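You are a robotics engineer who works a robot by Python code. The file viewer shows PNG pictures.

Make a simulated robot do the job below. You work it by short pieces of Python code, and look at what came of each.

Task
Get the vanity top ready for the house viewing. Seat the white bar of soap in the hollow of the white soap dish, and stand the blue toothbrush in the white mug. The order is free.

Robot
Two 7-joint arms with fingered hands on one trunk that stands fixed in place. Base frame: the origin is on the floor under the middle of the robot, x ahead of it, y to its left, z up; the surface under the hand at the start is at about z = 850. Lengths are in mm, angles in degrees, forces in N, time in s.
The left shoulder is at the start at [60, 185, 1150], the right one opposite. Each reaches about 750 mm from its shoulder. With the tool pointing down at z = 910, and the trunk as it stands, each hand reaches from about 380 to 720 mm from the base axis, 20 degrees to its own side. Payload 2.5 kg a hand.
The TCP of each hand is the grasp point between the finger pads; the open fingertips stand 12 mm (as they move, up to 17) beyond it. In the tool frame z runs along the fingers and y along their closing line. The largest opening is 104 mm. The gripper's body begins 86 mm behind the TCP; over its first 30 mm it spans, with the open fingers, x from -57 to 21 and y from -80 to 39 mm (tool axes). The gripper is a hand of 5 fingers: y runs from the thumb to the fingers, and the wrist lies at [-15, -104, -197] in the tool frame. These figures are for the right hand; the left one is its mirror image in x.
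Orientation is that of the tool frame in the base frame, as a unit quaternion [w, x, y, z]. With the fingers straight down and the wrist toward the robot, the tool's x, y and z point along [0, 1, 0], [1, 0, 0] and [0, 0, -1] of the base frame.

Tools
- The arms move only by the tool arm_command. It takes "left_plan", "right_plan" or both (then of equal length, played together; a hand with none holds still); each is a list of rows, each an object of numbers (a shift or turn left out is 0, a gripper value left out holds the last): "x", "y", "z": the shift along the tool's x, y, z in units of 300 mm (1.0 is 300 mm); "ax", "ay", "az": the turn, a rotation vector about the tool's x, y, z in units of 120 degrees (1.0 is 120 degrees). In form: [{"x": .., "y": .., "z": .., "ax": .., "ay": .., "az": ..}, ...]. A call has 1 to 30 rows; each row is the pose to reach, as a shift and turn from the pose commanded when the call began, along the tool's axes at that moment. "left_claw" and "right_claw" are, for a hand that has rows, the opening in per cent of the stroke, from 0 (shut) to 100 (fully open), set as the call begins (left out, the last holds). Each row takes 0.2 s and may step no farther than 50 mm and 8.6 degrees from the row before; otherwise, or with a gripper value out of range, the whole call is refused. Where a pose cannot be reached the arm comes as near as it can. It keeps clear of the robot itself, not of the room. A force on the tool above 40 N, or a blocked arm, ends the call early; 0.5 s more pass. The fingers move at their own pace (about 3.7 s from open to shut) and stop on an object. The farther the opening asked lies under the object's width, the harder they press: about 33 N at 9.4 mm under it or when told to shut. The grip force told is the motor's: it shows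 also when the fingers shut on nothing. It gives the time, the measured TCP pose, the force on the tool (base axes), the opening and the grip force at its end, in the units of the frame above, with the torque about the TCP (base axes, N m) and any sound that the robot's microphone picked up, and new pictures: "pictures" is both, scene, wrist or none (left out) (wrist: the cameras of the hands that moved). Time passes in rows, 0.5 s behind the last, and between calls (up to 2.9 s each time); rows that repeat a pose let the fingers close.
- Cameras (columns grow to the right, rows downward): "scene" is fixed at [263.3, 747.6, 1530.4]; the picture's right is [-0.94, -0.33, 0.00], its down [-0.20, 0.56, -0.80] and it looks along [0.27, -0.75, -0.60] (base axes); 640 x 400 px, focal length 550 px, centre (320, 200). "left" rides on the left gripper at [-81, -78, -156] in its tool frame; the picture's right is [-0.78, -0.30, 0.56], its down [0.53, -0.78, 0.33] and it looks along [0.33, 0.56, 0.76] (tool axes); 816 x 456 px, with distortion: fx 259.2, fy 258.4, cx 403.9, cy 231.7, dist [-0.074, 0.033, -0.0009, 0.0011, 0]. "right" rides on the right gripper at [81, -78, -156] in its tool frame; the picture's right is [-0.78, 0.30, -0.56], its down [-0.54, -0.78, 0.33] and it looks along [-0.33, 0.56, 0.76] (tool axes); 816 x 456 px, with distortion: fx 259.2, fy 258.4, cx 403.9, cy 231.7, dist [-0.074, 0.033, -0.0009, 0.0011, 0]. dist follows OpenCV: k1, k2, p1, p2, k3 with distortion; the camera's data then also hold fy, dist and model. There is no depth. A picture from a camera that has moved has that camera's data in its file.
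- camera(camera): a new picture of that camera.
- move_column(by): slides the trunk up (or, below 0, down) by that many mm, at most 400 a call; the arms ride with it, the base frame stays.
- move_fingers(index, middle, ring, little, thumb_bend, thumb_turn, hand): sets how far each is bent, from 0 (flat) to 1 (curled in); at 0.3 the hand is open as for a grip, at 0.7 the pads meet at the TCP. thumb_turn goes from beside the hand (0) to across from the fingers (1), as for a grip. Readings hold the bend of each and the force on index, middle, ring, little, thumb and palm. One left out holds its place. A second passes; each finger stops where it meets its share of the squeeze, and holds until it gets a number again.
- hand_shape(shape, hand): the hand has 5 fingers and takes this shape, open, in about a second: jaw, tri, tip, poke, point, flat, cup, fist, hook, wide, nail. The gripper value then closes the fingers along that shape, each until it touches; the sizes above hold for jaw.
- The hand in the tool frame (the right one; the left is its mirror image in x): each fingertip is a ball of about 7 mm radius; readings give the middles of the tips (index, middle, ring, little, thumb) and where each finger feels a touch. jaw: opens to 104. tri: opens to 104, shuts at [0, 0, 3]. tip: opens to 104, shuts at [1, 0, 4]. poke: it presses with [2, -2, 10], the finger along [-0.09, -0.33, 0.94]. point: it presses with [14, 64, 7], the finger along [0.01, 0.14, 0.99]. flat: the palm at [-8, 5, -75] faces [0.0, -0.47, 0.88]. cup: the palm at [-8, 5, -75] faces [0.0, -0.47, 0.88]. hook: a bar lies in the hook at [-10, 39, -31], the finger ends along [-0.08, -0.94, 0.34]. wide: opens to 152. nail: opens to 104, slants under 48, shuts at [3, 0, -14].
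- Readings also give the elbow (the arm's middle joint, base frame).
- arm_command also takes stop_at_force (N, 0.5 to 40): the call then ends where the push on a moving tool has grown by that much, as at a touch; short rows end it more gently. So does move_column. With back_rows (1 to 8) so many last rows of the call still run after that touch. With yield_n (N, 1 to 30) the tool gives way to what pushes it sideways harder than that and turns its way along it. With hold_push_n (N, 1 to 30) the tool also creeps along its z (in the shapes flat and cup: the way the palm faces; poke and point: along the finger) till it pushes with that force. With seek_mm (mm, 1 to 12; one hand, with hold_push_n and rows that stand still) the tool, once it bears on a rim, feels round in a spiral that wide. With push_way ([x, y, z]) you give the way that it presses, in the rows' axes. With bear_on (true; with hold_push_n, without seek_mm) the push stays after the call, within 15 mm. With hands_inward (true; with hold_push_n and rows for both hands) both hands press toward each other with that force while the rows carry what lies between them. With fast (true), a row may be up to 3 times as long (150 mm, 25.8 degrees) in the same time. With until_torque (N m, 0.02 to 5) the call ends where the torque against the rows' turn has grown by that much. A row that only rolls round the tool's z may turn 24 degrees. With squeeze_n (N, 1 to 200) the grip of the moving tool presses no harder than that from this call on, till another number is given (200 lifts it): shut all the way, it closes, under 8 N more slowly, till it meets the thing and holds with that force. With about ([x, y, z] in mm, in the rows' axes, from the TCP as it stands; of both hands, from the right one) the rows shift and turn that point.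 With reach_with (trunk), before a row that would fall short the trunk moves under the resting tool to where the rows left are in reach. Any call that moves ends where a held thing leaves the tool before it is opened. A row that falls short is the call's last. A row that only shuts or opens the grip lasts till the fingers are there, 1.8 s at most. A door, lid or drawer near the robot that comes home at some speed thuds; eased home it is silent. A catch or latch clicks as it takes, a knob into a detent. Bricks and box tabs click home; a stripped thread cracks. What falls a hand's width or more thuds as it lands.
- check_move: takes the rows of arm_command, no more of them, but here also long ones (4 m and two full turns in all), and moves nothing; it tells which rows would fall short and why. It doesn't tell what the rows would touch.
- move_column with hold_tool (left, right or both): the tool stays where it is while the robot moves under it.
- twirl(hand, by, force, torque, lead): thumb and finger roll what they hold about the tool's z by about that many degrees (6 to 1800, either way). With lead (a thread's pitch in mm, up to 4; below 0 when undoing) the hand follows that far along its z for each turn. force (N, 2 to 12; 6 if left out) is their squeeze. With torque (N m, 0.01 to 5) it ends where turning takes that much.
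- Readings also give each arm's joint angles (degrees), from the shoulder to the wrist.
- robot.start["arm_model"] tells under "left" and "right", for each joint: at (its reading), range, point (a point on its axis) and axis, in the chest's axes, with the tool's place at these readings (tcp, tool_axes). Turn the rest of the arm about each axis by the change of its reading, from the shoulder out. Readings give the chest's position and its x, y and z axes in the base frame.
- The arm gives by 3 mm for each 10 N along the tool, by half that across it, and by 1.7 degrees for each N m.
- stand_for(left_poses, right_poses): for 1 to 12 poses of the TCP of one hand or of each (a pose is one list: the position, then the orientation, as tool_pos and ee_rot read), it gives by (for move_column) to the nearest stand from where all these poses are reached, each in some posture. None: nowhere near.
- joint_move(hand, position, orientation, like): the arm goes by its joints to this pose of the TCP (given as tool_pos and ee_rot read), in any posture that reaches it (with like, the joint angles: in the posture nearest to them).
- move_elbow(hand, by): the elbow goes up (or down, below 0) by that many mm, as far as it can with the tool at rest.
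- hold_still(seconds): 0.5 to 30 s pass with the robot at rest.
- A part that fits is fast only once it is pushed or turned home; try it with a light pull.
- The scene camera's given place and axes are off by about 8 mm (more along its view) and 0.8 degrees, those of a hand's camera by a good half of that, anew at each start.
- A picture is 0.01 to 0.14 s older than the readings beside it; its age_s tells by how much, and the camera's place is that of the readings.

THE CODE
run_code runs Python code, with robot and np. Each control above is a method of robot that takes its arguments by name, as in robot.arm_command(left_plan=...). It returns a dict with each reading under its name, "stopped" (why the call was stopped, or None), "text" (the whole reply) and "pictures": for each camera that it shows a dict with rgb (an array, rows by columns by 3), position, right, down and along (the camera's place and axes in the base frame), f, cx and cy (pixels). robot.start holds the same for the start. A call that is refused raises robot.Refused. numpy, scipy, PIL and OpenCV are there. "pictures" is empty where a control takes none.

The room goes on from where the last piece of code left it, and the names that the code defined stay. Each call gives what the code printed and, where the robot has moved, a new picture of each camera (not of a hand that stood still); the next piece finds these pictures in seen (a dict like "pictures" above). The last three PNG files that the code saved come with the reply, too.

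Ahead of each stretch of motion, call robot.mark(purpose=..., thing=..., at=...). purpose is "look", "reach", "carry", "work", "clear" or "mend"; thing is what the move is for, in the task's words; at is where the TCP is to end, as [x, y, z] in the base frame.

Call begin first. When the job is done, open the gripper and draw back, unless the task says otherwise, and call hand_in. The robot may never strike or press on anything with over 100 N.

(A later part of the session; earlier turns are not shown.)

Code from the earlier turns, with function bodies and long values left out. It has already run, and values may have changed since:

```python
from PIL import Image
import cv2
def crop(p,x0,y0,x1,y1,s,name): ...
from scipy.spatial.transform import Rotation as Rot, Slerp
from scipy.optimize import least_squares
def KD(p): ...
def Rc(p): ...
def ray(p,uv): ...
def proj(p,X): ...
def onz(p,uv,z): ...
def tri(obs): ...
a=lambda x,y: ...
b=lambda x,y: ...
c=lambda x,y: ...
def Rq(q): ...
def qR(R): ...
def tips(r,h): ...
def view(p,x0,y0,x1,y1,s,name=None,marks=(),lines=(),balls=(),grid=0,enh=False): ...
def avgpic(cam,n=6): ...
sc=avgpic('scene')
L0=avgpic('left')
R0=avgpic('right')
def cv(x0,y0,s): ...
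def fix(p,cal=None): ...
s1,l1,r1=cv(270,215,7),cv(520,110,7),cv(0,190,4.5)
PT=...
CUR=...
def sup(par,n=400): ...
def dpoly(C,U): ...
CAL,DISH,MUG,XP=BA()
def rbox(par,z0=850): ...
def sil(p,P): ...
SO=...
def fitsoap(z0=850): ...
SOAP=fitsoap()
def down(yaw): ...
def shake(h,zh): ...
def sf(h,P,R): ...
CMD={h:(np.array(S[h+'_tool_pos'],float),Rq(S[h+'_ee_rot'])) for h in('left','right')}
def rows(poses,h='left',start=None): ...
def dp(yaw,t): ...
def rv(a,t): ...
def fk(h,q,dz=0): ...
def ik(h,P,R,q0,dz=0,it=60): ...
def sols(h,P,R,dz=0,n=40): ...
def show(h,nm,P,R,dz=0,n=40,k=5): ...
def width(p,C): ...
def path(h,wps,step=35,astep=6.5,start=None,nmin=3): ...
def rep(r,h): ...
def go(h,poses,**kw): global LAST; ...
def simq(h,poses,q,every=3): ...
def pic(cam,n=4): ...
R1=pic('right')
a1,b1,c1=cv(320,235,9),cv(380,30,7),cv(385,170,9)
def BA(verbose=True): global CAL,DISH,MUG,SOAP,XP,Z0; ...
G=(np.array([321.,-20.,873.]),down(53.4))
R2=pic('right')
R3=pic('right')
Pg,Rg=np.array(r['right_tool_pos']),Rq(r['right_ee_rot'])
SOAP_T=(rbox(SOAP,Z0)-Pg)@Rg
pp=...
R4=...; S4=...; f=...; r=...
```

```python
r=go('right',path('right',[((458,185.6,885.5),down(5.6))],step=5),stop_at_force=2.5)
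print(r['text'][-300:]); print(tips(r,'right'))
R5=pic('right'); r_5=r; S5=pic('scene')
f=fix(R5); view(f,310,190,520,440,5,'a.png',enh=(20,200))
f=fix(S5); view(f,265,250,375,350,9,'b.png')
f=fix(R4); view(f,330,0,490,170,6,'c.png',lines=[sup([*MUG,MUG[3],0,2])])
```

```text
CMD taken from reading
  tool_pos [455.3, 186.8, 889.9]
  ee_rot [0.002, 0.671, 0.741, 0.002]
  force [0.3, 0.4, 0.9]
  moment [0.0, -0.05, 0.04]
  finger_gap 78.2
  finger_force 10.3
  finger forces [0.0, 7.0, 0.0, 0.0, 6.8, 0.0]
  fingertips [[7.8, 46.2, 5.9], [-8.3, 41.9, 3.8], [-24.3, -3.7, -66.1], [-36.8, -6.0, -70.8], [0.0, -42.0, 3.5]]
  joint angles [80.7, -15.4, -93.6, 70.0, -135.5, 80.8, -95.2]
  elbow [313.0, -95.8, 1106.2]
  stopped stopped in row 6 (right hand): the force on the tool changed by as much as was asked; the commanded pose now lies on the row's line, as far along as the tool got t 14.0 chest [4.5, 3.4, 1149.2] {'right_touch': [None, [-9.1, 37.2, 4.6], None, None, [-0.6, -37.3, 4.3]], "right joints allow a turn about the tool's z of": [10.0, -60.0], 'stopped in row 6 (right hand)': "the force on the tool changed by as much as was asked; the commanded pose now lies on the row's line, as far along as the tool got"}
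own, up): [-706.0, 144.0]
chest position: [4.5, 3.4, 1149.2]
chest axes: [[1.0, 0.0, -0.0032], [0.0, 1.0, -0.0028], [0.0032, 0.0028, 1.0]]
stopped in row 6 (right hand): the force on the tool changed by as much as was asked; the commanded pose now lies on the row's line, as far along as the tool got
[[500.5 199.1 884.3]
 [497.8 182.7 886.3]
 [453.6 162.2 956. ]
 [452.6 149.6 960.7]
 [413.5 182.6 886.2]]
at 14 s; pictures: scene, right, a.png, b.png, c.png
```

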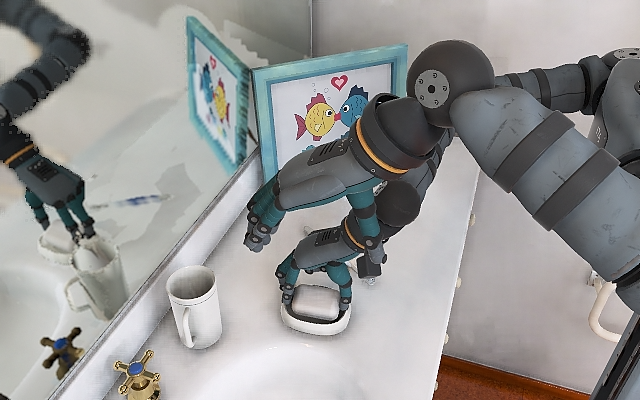

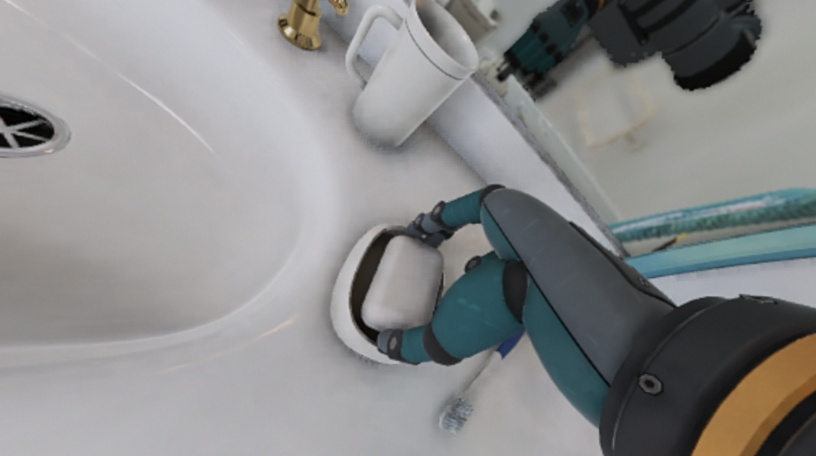

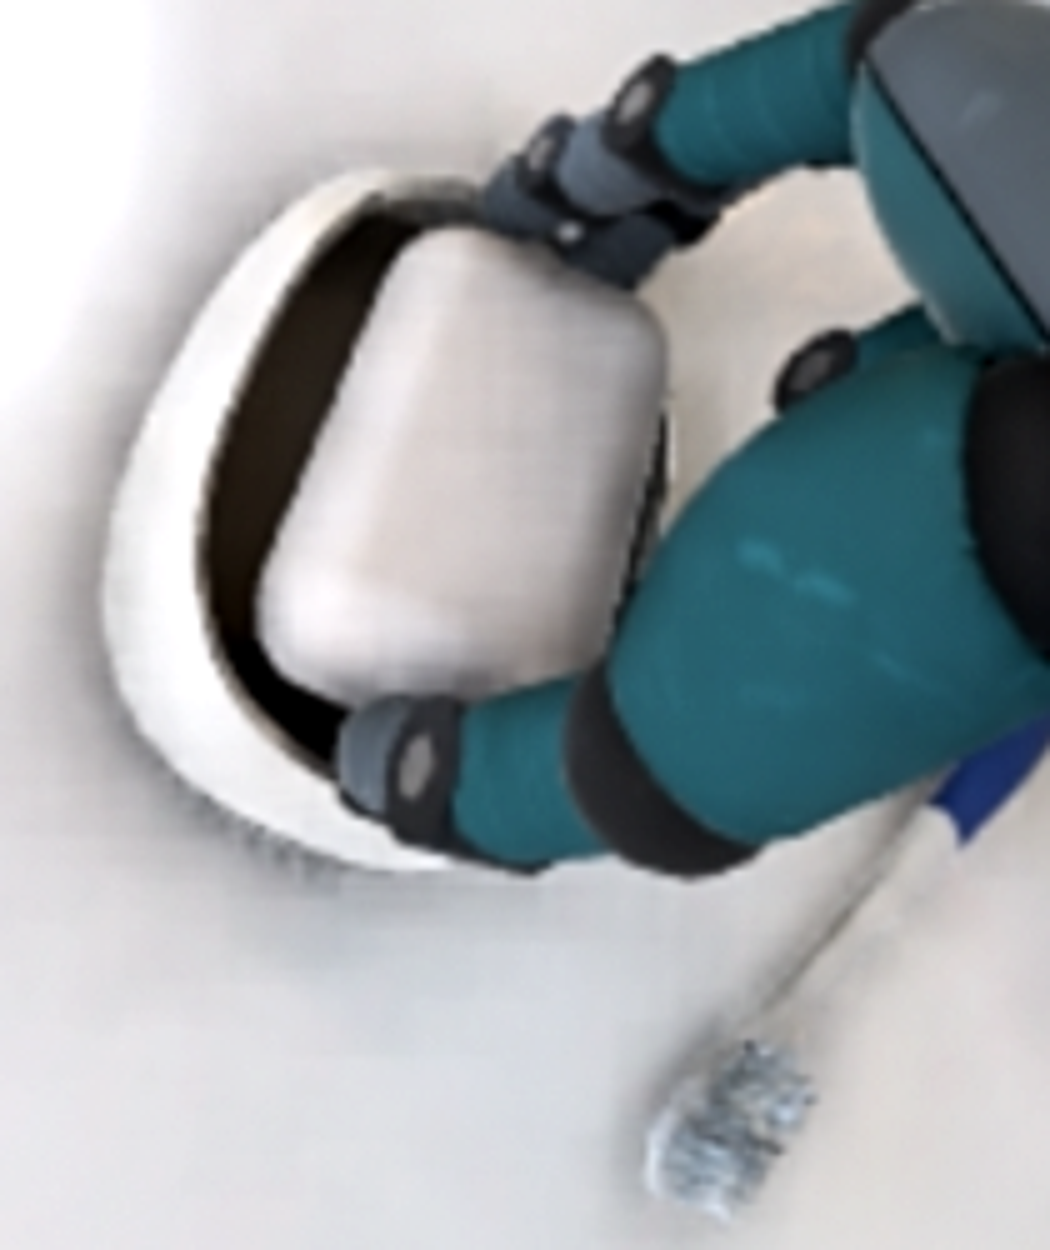

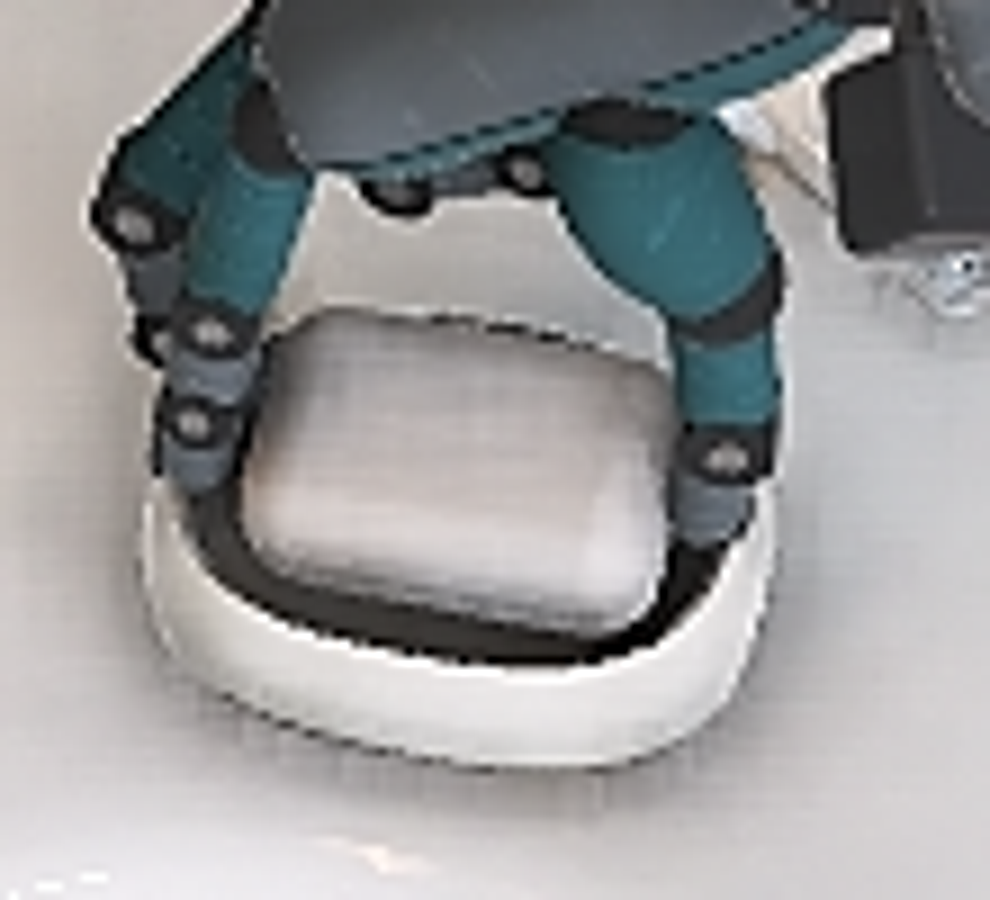

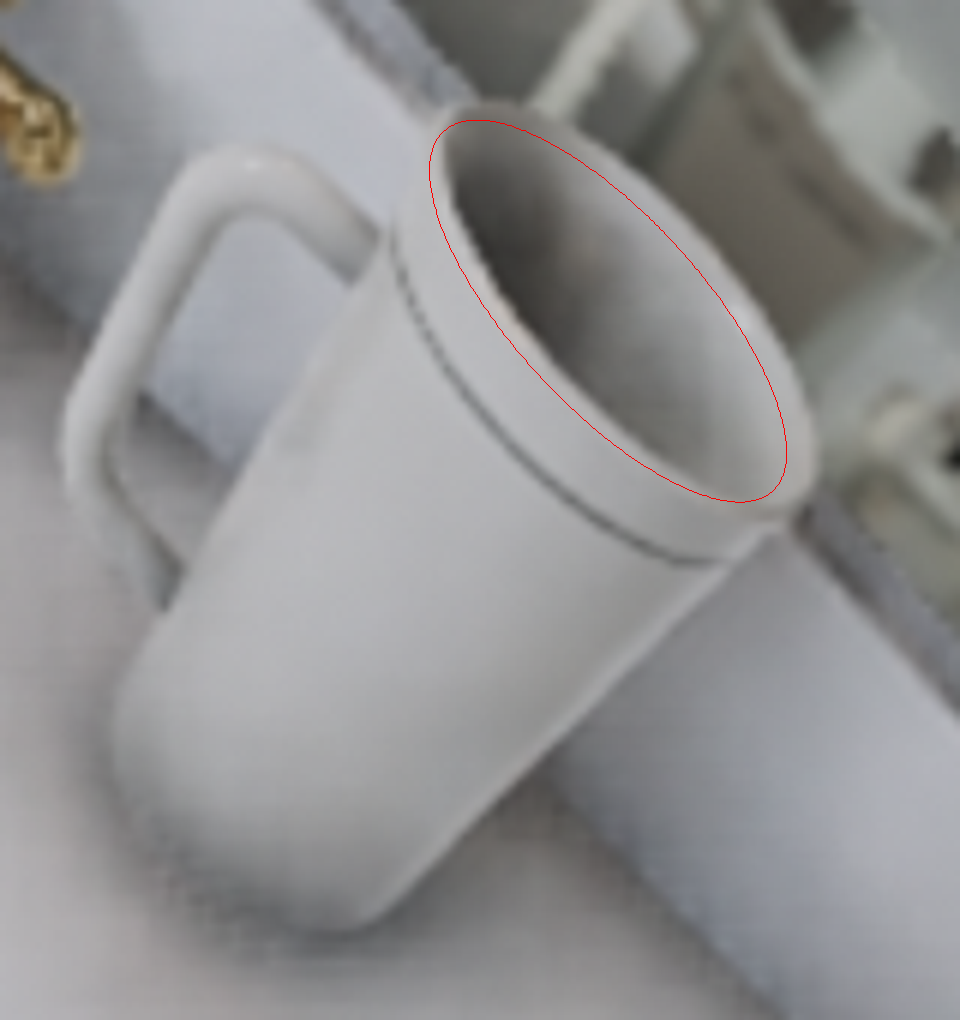

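```python
a5,b5=cv(310,190,5),cv(265,250,9)
obs=[(R5,[a5(*u) for u in [(450,226),(410,245),(380,290),(330,430),(270,570),(255,620),(280,670),(335,702),(615,620),(640,510),(665,380),(660,325),(630,292),(530,245)]]),
(S5,[b5(*u) for u in [(330,308),(450,320),(580,342),(670,375),(665,560),(645,615),(600,636),(450,610),(300,582),(255,550),(243,490),(275,345)]])]
base=rbox([0,0,0,*SOAP[3:]],-SOAP[5]/2)
def sp(x): return base@Rot.from_euler('ZYX',x[3:6],degrees=True).as_matrix().T+x[:3]
for r0 in (-15,0,15):
    o=least_squares(lambda x:np.concatenate([dpoly(sil(fix(p),sp(x))[0],U) for p,U in obs]),[456,186,882,6,0,r0]); print(o.x,o.cost)
xs=o.x
dob=[(R5,[a5(*u) for u in [(375,200),(310,265),(245,375),(205,490),(200,590),(225,680),(275,740),(335,778),(668,430),(662,510)]]),(S5,[b5(*u) for u in [(185,520),(230,590),(330,632),(450,658),(560,663),(650,645),(715,585),(470,315),(580,333)]])]
def dpz(x):
    C=sup([0,0,0,DISH[3],DISH[4],0,DISH[6]]); return C@Rot.from_euler('ZYX',x[3:6],degrees=True).as_matrix().T+x[:3]
o=least_squares(lambda x:np.concatenate([dpoly(proj(fix(p),dpz(x)),U) for p,U in dob]),[456,186,873,6,0,0]); print('dish',o.x,o.cost)
f=fix(R5); view(f,310,200,480,380,6,'a.png',lines=[sil(f,sp(xs))[1],sup(DISH)],enh=(20,200))
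f=fix(S5); view(f,265,250,375,350,9,'b.png',lines=[sil(f,sp(xs))[1],sup(DISH)])
L5=pic('left'); f=fix(L5); view(f,520,170,650,285,8,'c.png',lines=[sil(f,sp(xs))[1],sup(DISH)])
```

```text
[457.5 184.3 880.5   7.7  -1.6 -16.1] 7.2187139542618475
[457.5 184.3 880.5   7.7  -1.6 -16.1] 7.218713955916461
[457.5 184.2 880.5   7.8  -1.7 -15.6] 7.21758165938769
dish [458.1 184.7 875.8   9.6  -4.4  -4.4] 3.216410486242769
at 14 s; pictures: a.png, b.png, c.png
```

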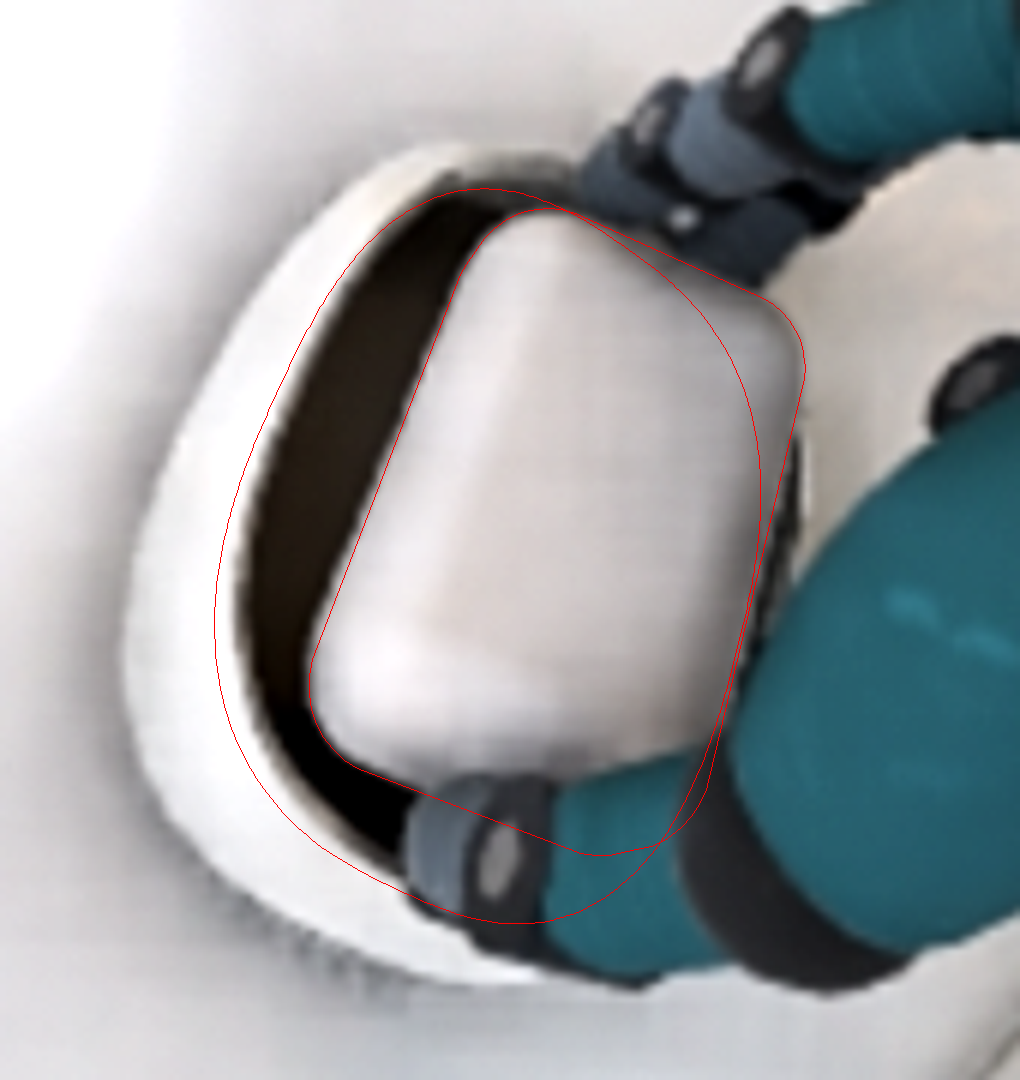

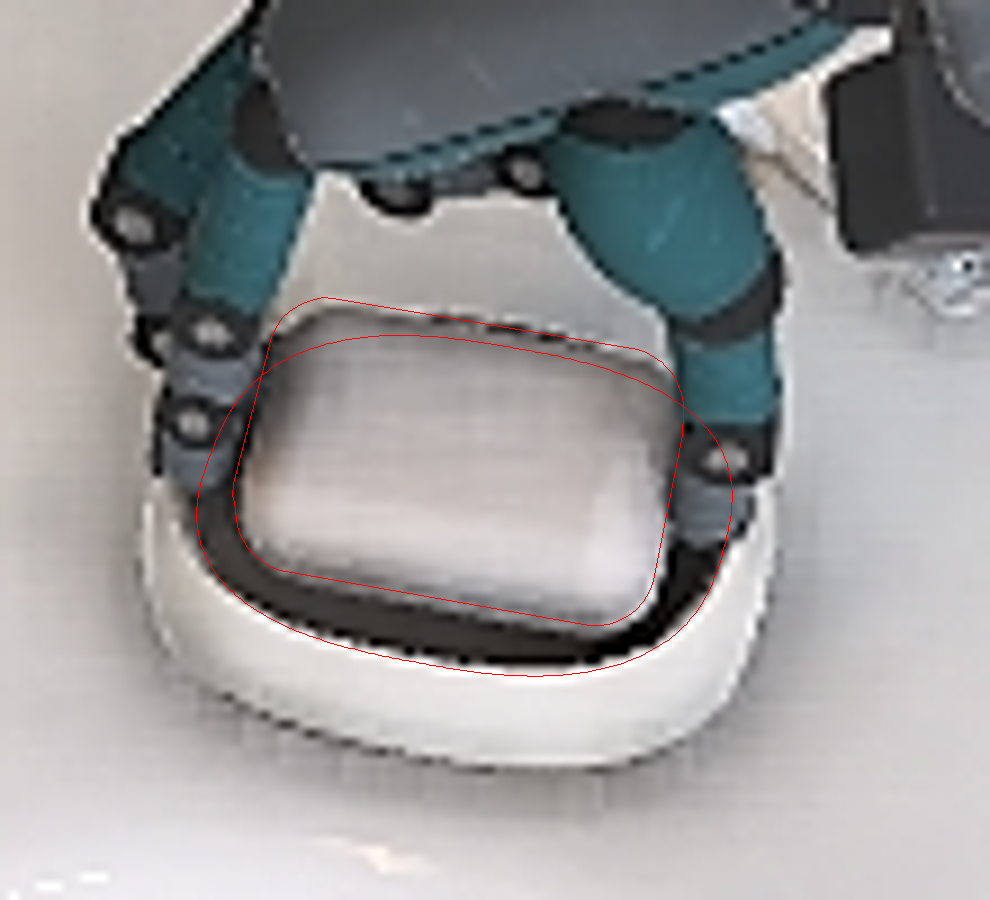

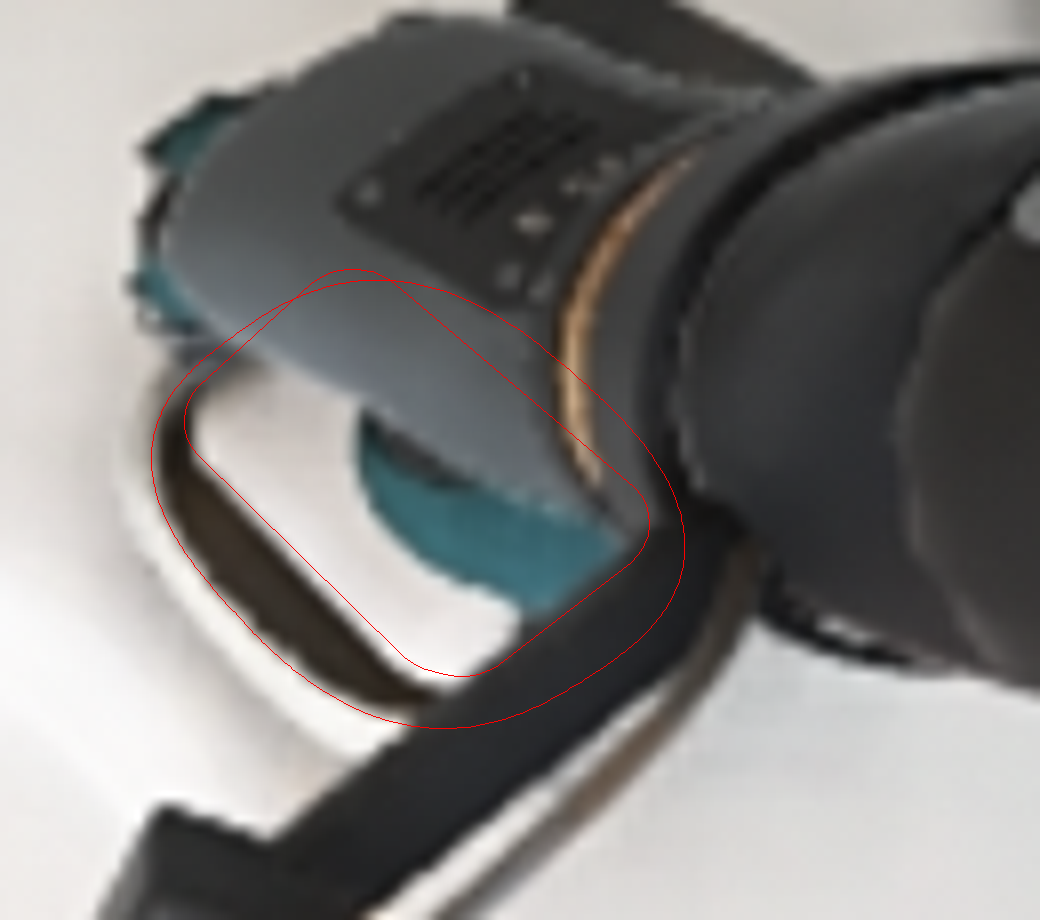

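```python
c2,a4,c4=cv(400,0,6),cv(310,190,6),cv(330,0,6)
CUR['dish'].append((R2,[c2(*u) for u in [(183,505),(203,585),(245,668),(310,735),(385,768),(465,778),(500,740),(475,650),(410,555),(320,492),(220,462)]]))
CUR['dish'].append((R4,[a4(*u) for u in [(420,268),(335,310),(265,410),(205,540),(178,670),(195,800),(255,885),(340,932),(400,958)]]))
CUR['mug'].append((R4,[c4(*u) for u in [(446,160),(470,245),(540,350),(630,438),(720,490),(785,480),(785,400),(720,290),(620,190),(500,118)]]))
PT['tap'].append((R2,c2(631,136)))
PT['blue1'].append((R5,a5(955,815)))
a2=cv(345,190,5)
SO.append((R2,[a2(*u) for u in [(295,209),(215,252),(150,395),(75,575),(90,655),(200,718),(425,600),(487,365),(465,315),(380,252)]]))
BA()
base=rbox([0,0,0,*SOAP[3:]],-SOAP[5]/2)
obs[1]=(S5,[b5(*u) for u in [(450,328),(580,350),(665,560),(645,615),(600,638),(450,613),(300,585),(255,550),(243,490),(275,350)]])
obs.append((L5,[cv(520,170,8)(*u) for u in [(191,425),(205,465),(300,560),(410,665),(455,687)]]))
o=least_squares(lambda x:np.concatenate([dpoly(sil(fix(p),sp(x))[0],U) for p,U in obs]),xs); print('soap',o.x,o.cost); xs=o.x
o=least_squares(lambda x:np.concatenate([dpoly(proj(fix(p),dpz([x[0],x[1],DISH[2],x[2],0,0])),U) for p,U in dob]),[456,186,6]); print('dish',o.x,o.cost); xd=o.x
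cor=np.array([[i*SOAP[3]/2,j*SOAP[4]/2,-SOAP[5]/2] for i in(1,-1) for j in(1,-1)])@Rot.from_euler('ZYX',xs[3:6],degrees=True).as_matrix().T+xs[:3]
loc=(cor-[xd[0],xd[1],DISH[2]])@Rot.from_euler('z',xd[2],degrees=True).as_matrix()
print(loc,(100*((abs(loc[:,0])/DISH[3])**DISH[6]+(abs(loc[:,1])/DISH[4])**DISH[6])**(1/DISH[6])))
def ortho(p,c,z,half=60,s=6):
    g=np.arange(-half,half,1/s); Y,X=np.meshgrid(-g,-g); U=proj(fix(p),np.c_[X.ravel()+c[0],Y.ravel()+c[1],np.full(X.size,z)]).reshape(*X.shape,2).astype(np.float32)
    return cv2.remap(p['rgb'],U[...,0],U[...,1],cv2.INTER_CUBIC)
def odraw(im,C,c,half=60,s=6):
    im=im.copy(); cv2.polylines(im,[np.c_[(half-(C[:,1]-c[1]))*s,(half-(C[:,0]-c[0]))*s].round().astype(np.int32)],False,(255,0,0),1); return im
Image.fromarray(np.vstack([np.hstack([odraw(ortho(p,DISH,DISH[2],s=5),sup(DISH),DISH,s=5) for p in pr]) for pr in ((sc,L0),(R0,R1))])).save('a.png')
```

```text
cost 31.146207597252864 228 max 3.95862972341815
{'scene': array([ 5.17, -2.04, 11.75, -0.5 ,  0.48,  0.2 ]), 'left': array([ 4.75, -1.11, -1.07,  0.06,  0.28, -0.15]), 'right': array([-4.47,  0.14,  2.39,  0.31,  0.39, -0.05])} 
   sd {'scene': array([2.81, 2.7 , 2.72, 0.18, 0.18, 0.16]), 'left': array([2.88, 2.  , 2.12, 0.24, 0.33, 0.19]), 'right': array([0.99, 1.25, 1.39, 0.18, 0.09, 0.08])}
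[456.5  184.57 873.17  46.27  36.89   6.61   2.58] 
   sd [0.86 1.11 1.29 0.45 0.39 1.36 0.11]
[612.35 277.27 962.15  31.8 ] 
   sd [1.34 1.23 1.48 0.28]
[320.53 -21.5   53.21  74.01  47.37  27.96  10.47] 
   sd [0.77 0.83 0.66 1.16 1.03 1.79 1.46]
850.0334103815915 
   sd 1.4377373797024824
{'blue0': array([527.32,   5.69, 858.39]), 'blue1': array([468.92,  42.41, 858.43]), 'tap': array([632.91, 398.09, 911.35]), 'eye': array([ 565.95, -204.67,  993.4 ]), 'frameUL': array([ 681.1 , -108.62, 1109.98])} 
   sd {'blue0': array([1.19, 1.38, 2.22]), 'blue1': array([1.01, 1.28, 1.57]), 'tap': array([1.82, 1.66, 1.92]), 'eye': array([1.67, 2.75, 3.22]), 'frameUL': array([2.23, 1.89, 2.37])}
soap [457.5 182.9 879.1   7.2  -1.2 -14.3] 4.066281428174789
dish [457.8 183.4   2.4] 22.765848043229095
[[ 35.3  22.1 -12.7]
 [ 38.9 -23.7  -0.9]
 [-38.5  15.8 -14.2]
 [-34.8 -29.9  -2.5]] [ 90.   98.3  88.7 102.4]
at 14 s; pictures: a.png
```

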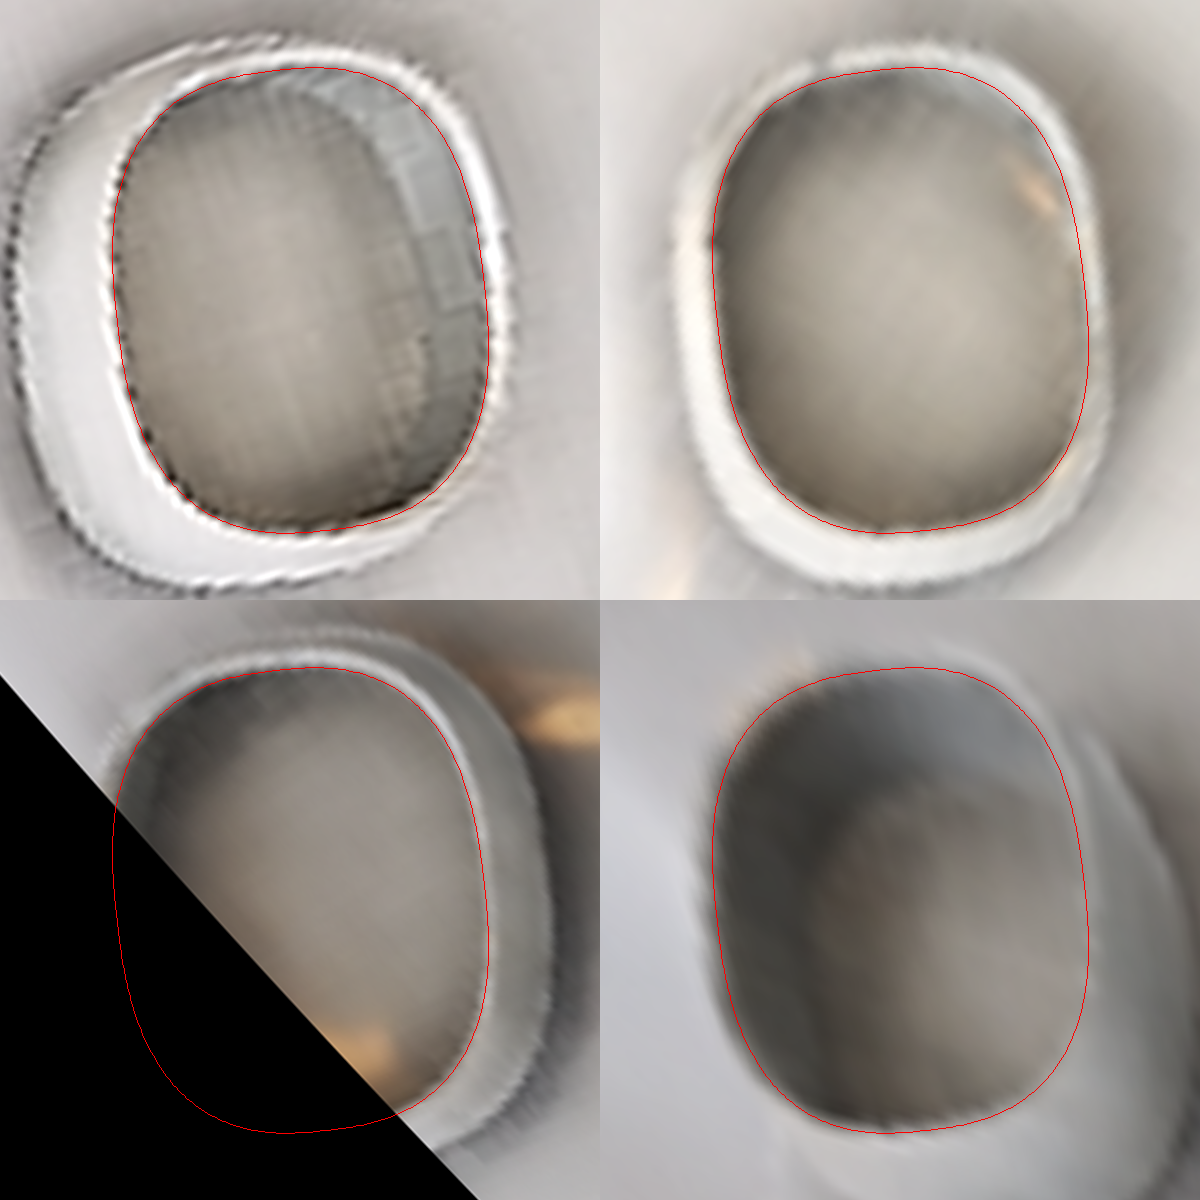

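```python
Pc,Rc_=CMD['right']; ex,ey=Rc_[:,0],Rc_[:,1]; C=Pc+[0,0,-10]-2*ex
def lev(lat,dz,ang):
    Q=Rot.from_rotvec(ey*np.radians(ang)).as_matrix(); return (C+lat*ex+[0,0,dz]+Q@(Pc-C),Q@Rc_)
pp=[lev(1,0,0),lev(2.2,0,1),lev(2.4,0,3),lev(2.2,-.5,5),lev(2,-1,7),lev(1.8,-1.5,9),lev(1.8,-2,10)]
t=robot.check_move(right_plan=rows(pp,'right'))['text']; print(t)
if 'every row' in t:
    robot.mark(purpose='carry',thing='white bar of soap',at=[float(v) for v in pp[-1][0]])
    r=go('right',pp,stop_at_force=3)
    R6=pic('right'); r_6=r; S6=pic('scene'); L6=pic('left')
    view(fix(R6),310,200,480,380,6,'a.png',enh=(20,200))
    view(fix(S6),265,250,375,350,9,'b.png')
    view(fix(L6),520,170,650,285,8,'c.png')
```

```text
every row is in reach
right fingertips at the last pose, as now bent (base frame): [[501.0, 199.0, 882.0], [499.0, 182.0, 881.0], [456.0, 149.0, 948.0], [455.0, 136.0, 950.0], [414.0, 182.0, 884.0]]
CMD taken from reading
  tool_pos [456.0, 186.3, 888.6]
  ee_rot [-0.053, 0.669, 0.74, 0.051]
  force [-0.4, -0.2, 0.9]
  moment [-0.04, -0.07, 0.04]
  finger_gap 78.1
  finger_force 10.0
  finger forces [0.1, 7.0, 0.0, 0.0, 6.8, 0.1]
  fingertips [[7.8, 46.2, 5.9], [-8.3, 41.9, 3.8], [-24.3, -3.7, -66.1], [-36.8, -6.0, -70.8], [0.0, -42.0, 3.5]]
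  joint angles [78.8, -8.9, -92.0, 77.3, -137.5, 75.5, -90.5]
  elbow [317.6, -122.6, 1097.4]
  stopped stopped in row 7 (right hand): the force on the tool changed by as much as was asked; the commanded pose now lies on the row's line, as far along as the tool got t 15.9 chest [4.5, 3.0, 1149.2] {'right_touch': [None, [-9.2, 36.2, 4.4], None, None, [-0.4, -36.0, 3.5]], "right joints allow a turn about the tool's z of": [20.0, -60.0], 'stopped in row 7 (right hand)': "the force on the tool changed by as much as was asked; the commanded pose now lies on the row's line, as far along as the tool got"}
at 16 s; pictures: scene, right, a.png, b.png, c.png
```

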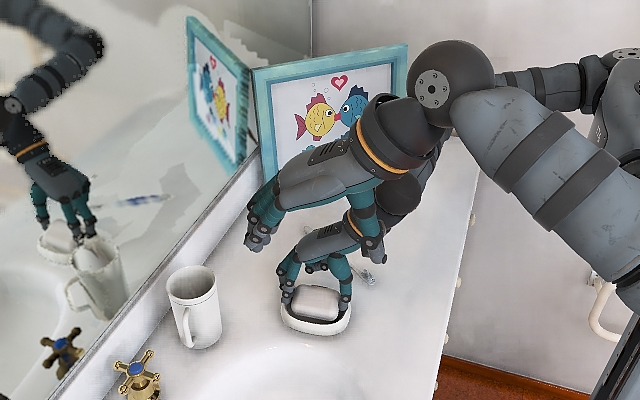

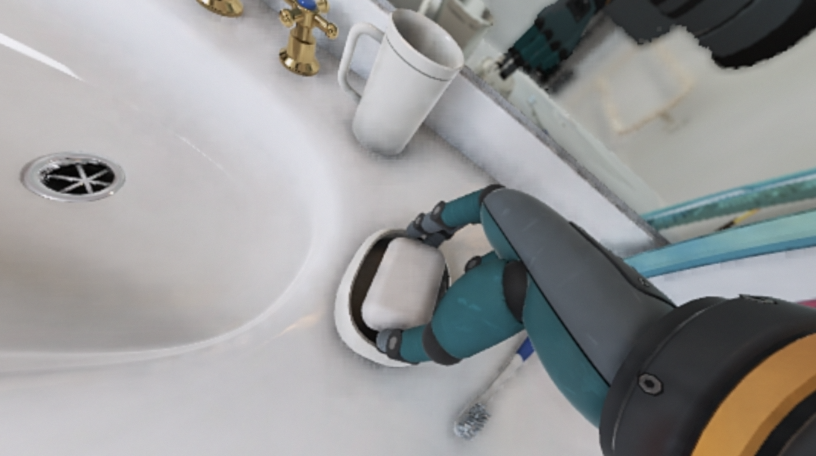

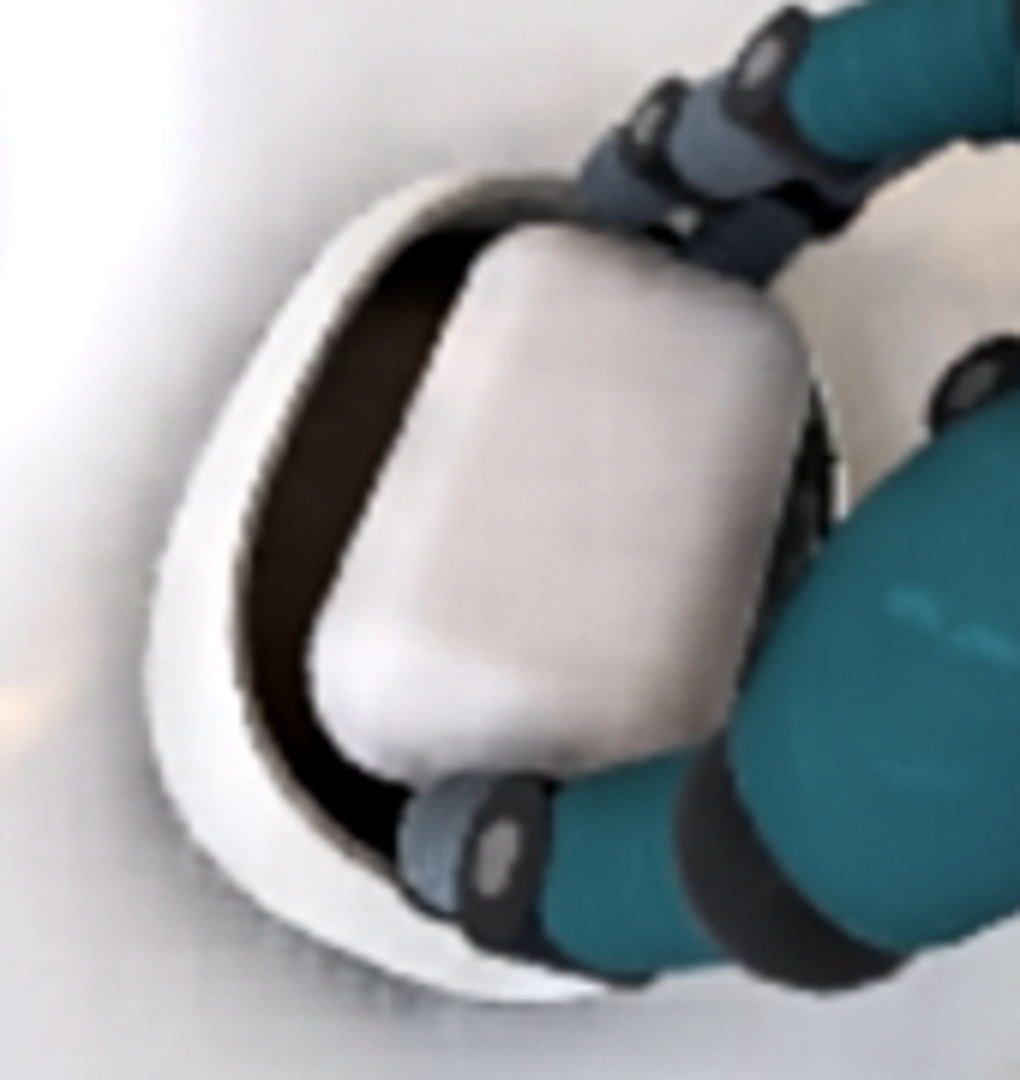

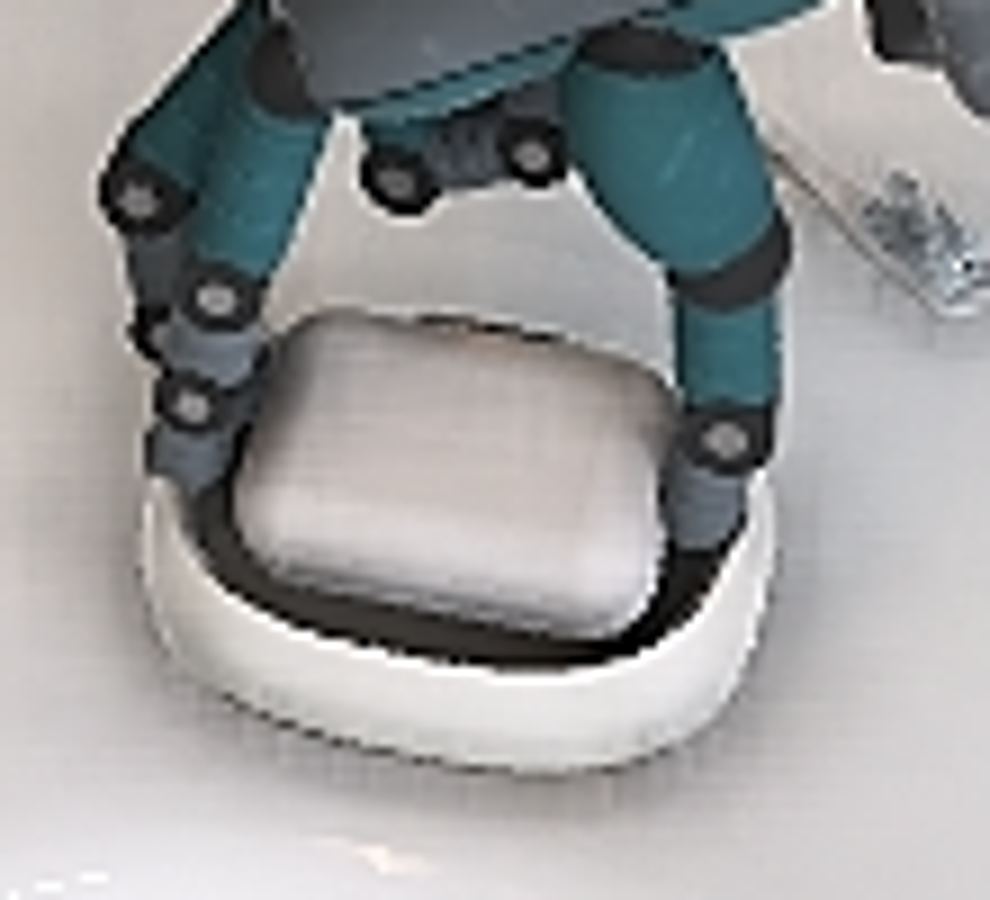

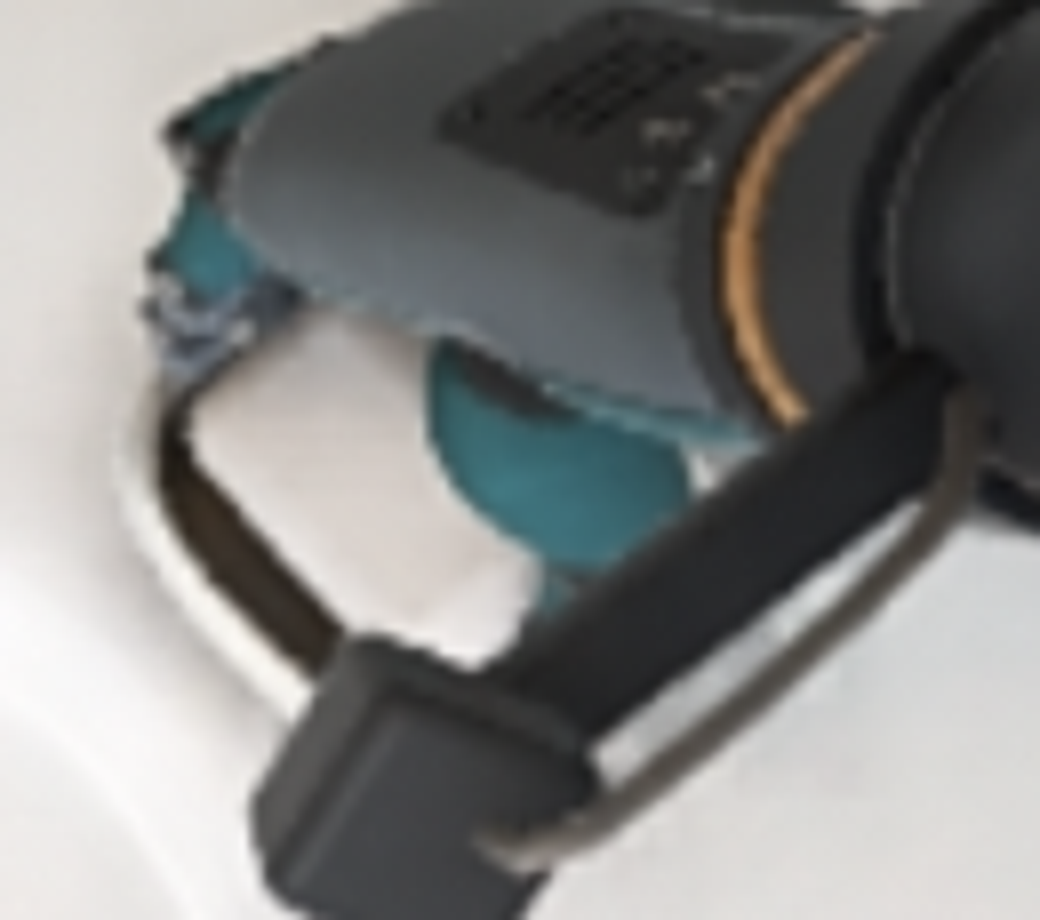

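```python
a6,l6=cv(310,200,6),cv(520,170,8)
obs6=[(R6,[a6(*u) for u in [(540,224),(490,243),(465,285),(410,410),(350,555),(308,660),(325,730),(385,778),(740,675),(775,520),(808,380),(795,320),(760,290),(640,240)]]),
(S6,[b5(*u) for u in [(330,313),(450,330),(580,350),(665,560),(650,612),(600,640),(450,615),(300,585),(255,555),(233,495),(275,350)]]),
(L6,[l6(*u) for u in [(191,425),(205,468),(280,555),(340,625),(220,375),(290,318),(515,640)]])]
dob6=[(R6,[a6(*u) for u in [(500,190),(400,240),(320,350),(260,480),(233,610),(245,730),(300,820),(385,880),(820,400),(835,500)]]),(S6,[b5(*u) for u in [(183,520),(225,590),(330,637),(450,665),(560,672),(650,652),(715,590),(470,316),(560,333)]]),(L6,[l6(*u) for u in [(160,450),(175,530),(240,615),(315,682)]])]
def fitboth(obs,dob):
    o=least_squares(lambda x:np.concatenate([dpoly(sil(fix(p),sp(x))[0],U) for p,U in obs]),xs); x1=o.x; print('soap',x1,o.cost,np.sqrt(np.diag(np.linalg.inv(o.jac.T@o.jac))))
    o=least_squares(lambda x:np.concatenate([dpoly(proj(fix(p),dpz(x)),U) for p,U in dob]),[456,186,873,6,0,0]); x2=o.x; print('dish',x2,o.cost,np.sqrt(np.diag(np.linalg.inv(o.jac.T@o.jac))))
    cor=np.array([[i*SOAP[3]/2,j*SOAP[4]/2,-SOAP[5]/2] for i in(1,-1) for j in(1,-1)])@Rot.from_euler('ZYX',x1[3:6],degrees=True).as_matrix().T+x1[:3]
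    loc=(cor-x2[:3])@Rot.from_euler('ZYX',x2[3:6],degrees=True).as_matrix()
    print(loc,(100*((abs(loc[:,0])/DISH[3])**DISH[6]+(abs(loc[:,1])/DISH[4])**DISH[6])**(1/DISH[6]))); return x1,x2
x1,x2=fitboth(obs6,dob6)
# floor of the dish, from its foot line in earlier views
fob=[(sc,[s1(*u) for u in [(160,585),(220,555),(300,547),(390,560),(460,580)]]),(R1,[b1(*u) for u in [(185,592),(260,590),(340,615),(410,670),(455,750),(465,810)]]),(R2,[c2(*u) for u in [(215,558),(280,552),(345,590),(405,660),(440,730)]])]
o=least_squares(lambda x:np.concatenate([dpoly(proj(fix(p),sup([DISH[0],DISH[1],x[0],DISH[3]+x[1],DISH[4]+x[1],DISH[5],DISH[6]])),U) for p,U in fob]),[858,0]); print('floor',o.x,o.cost)
f=fix(R6); view(f,310,200,480,380,6,'a.png',lines=[sil(f,sp(x1))[1],dpz(x2)],enh=(20,200))
```

```text
soap [457.1 183.1 879.1   4.2   2.3 -19.6] 9.362754038429273 [0.5 0.5 1.1 1.  2.2 3.7]
dish [455.8 183.3 875.3   7.4  -3.5  -6.5] 6.7544127556010585 [0.5 0.4 1.1 1.8 1.9 1.6]
[[ 37.   17.4 -19.2]
 [ 36.1 -28.7  -8.4]
 [-36.5  20.7 -11.3]
 [-37.4 -25.4  -0.5]] [ 87.4 101.9  90.2  98.3]
floor [856.8   0.3] 14.712647025907895
at 16 s; pictures: a.png
```

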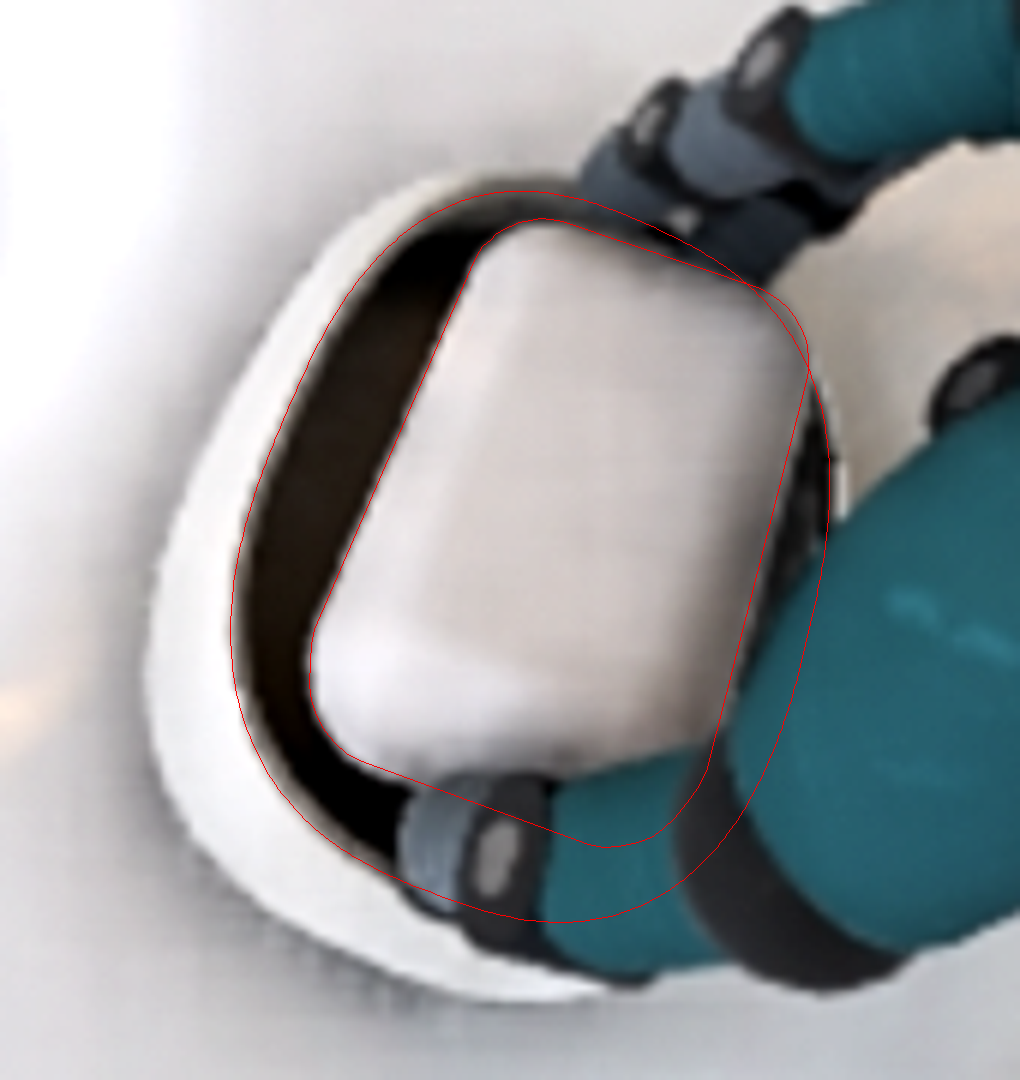

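```python
q=robot.camera(camera='scene'); print(list(q))
if 'right_force' in q:
    A=np.array([np.r_[(q:=robot.camera(camera='scene'))['right_force'],q['right_moment']] for _ in range(40)])
    with np.printoptions(precision=3): print(A.mean(0),A.std(0),q['time_s'])
else:
    q=robot.hold_still(seconds=1.0); print({k:v for k,v in q.items() if 'force' in k or 'moment' in k})
Image.fromarray(np.vstack([np.hstack([odraw(ortho(p,DISH,DISH[2],s=4),sup(DISH),DISH,s=4) for p in pr]) for pr in ((S4,S5,S6),(R4,R5,R6))])).save('a.png')
```

```text
['stopped', 'text', 'taken', 'pictures']
{'left_force': [0.1, 0.6, 0.5], 'left_mean force': [-0.03, -0.11, 0.04], 'left_moment': [0.02, 0.0, 0.01], 'left_finger_force': 0.1, 'left_finger forces': [0.0, 0.0, 0.1, 0.0, 0.0, 0.1], 'right_force': [-0.4, 0.2, 0.8], 'right_mean force': [-0.28, 0.07, 0.43], 'right_moment': [-0.04, -0.08, 0.03], 'right_finger_force': 10.1, 'right_finger forces': [0.1, 6.6, 0.1, 0.0, 7.2, 0.0]}
at 17 s; pictures: scene, a.png
```

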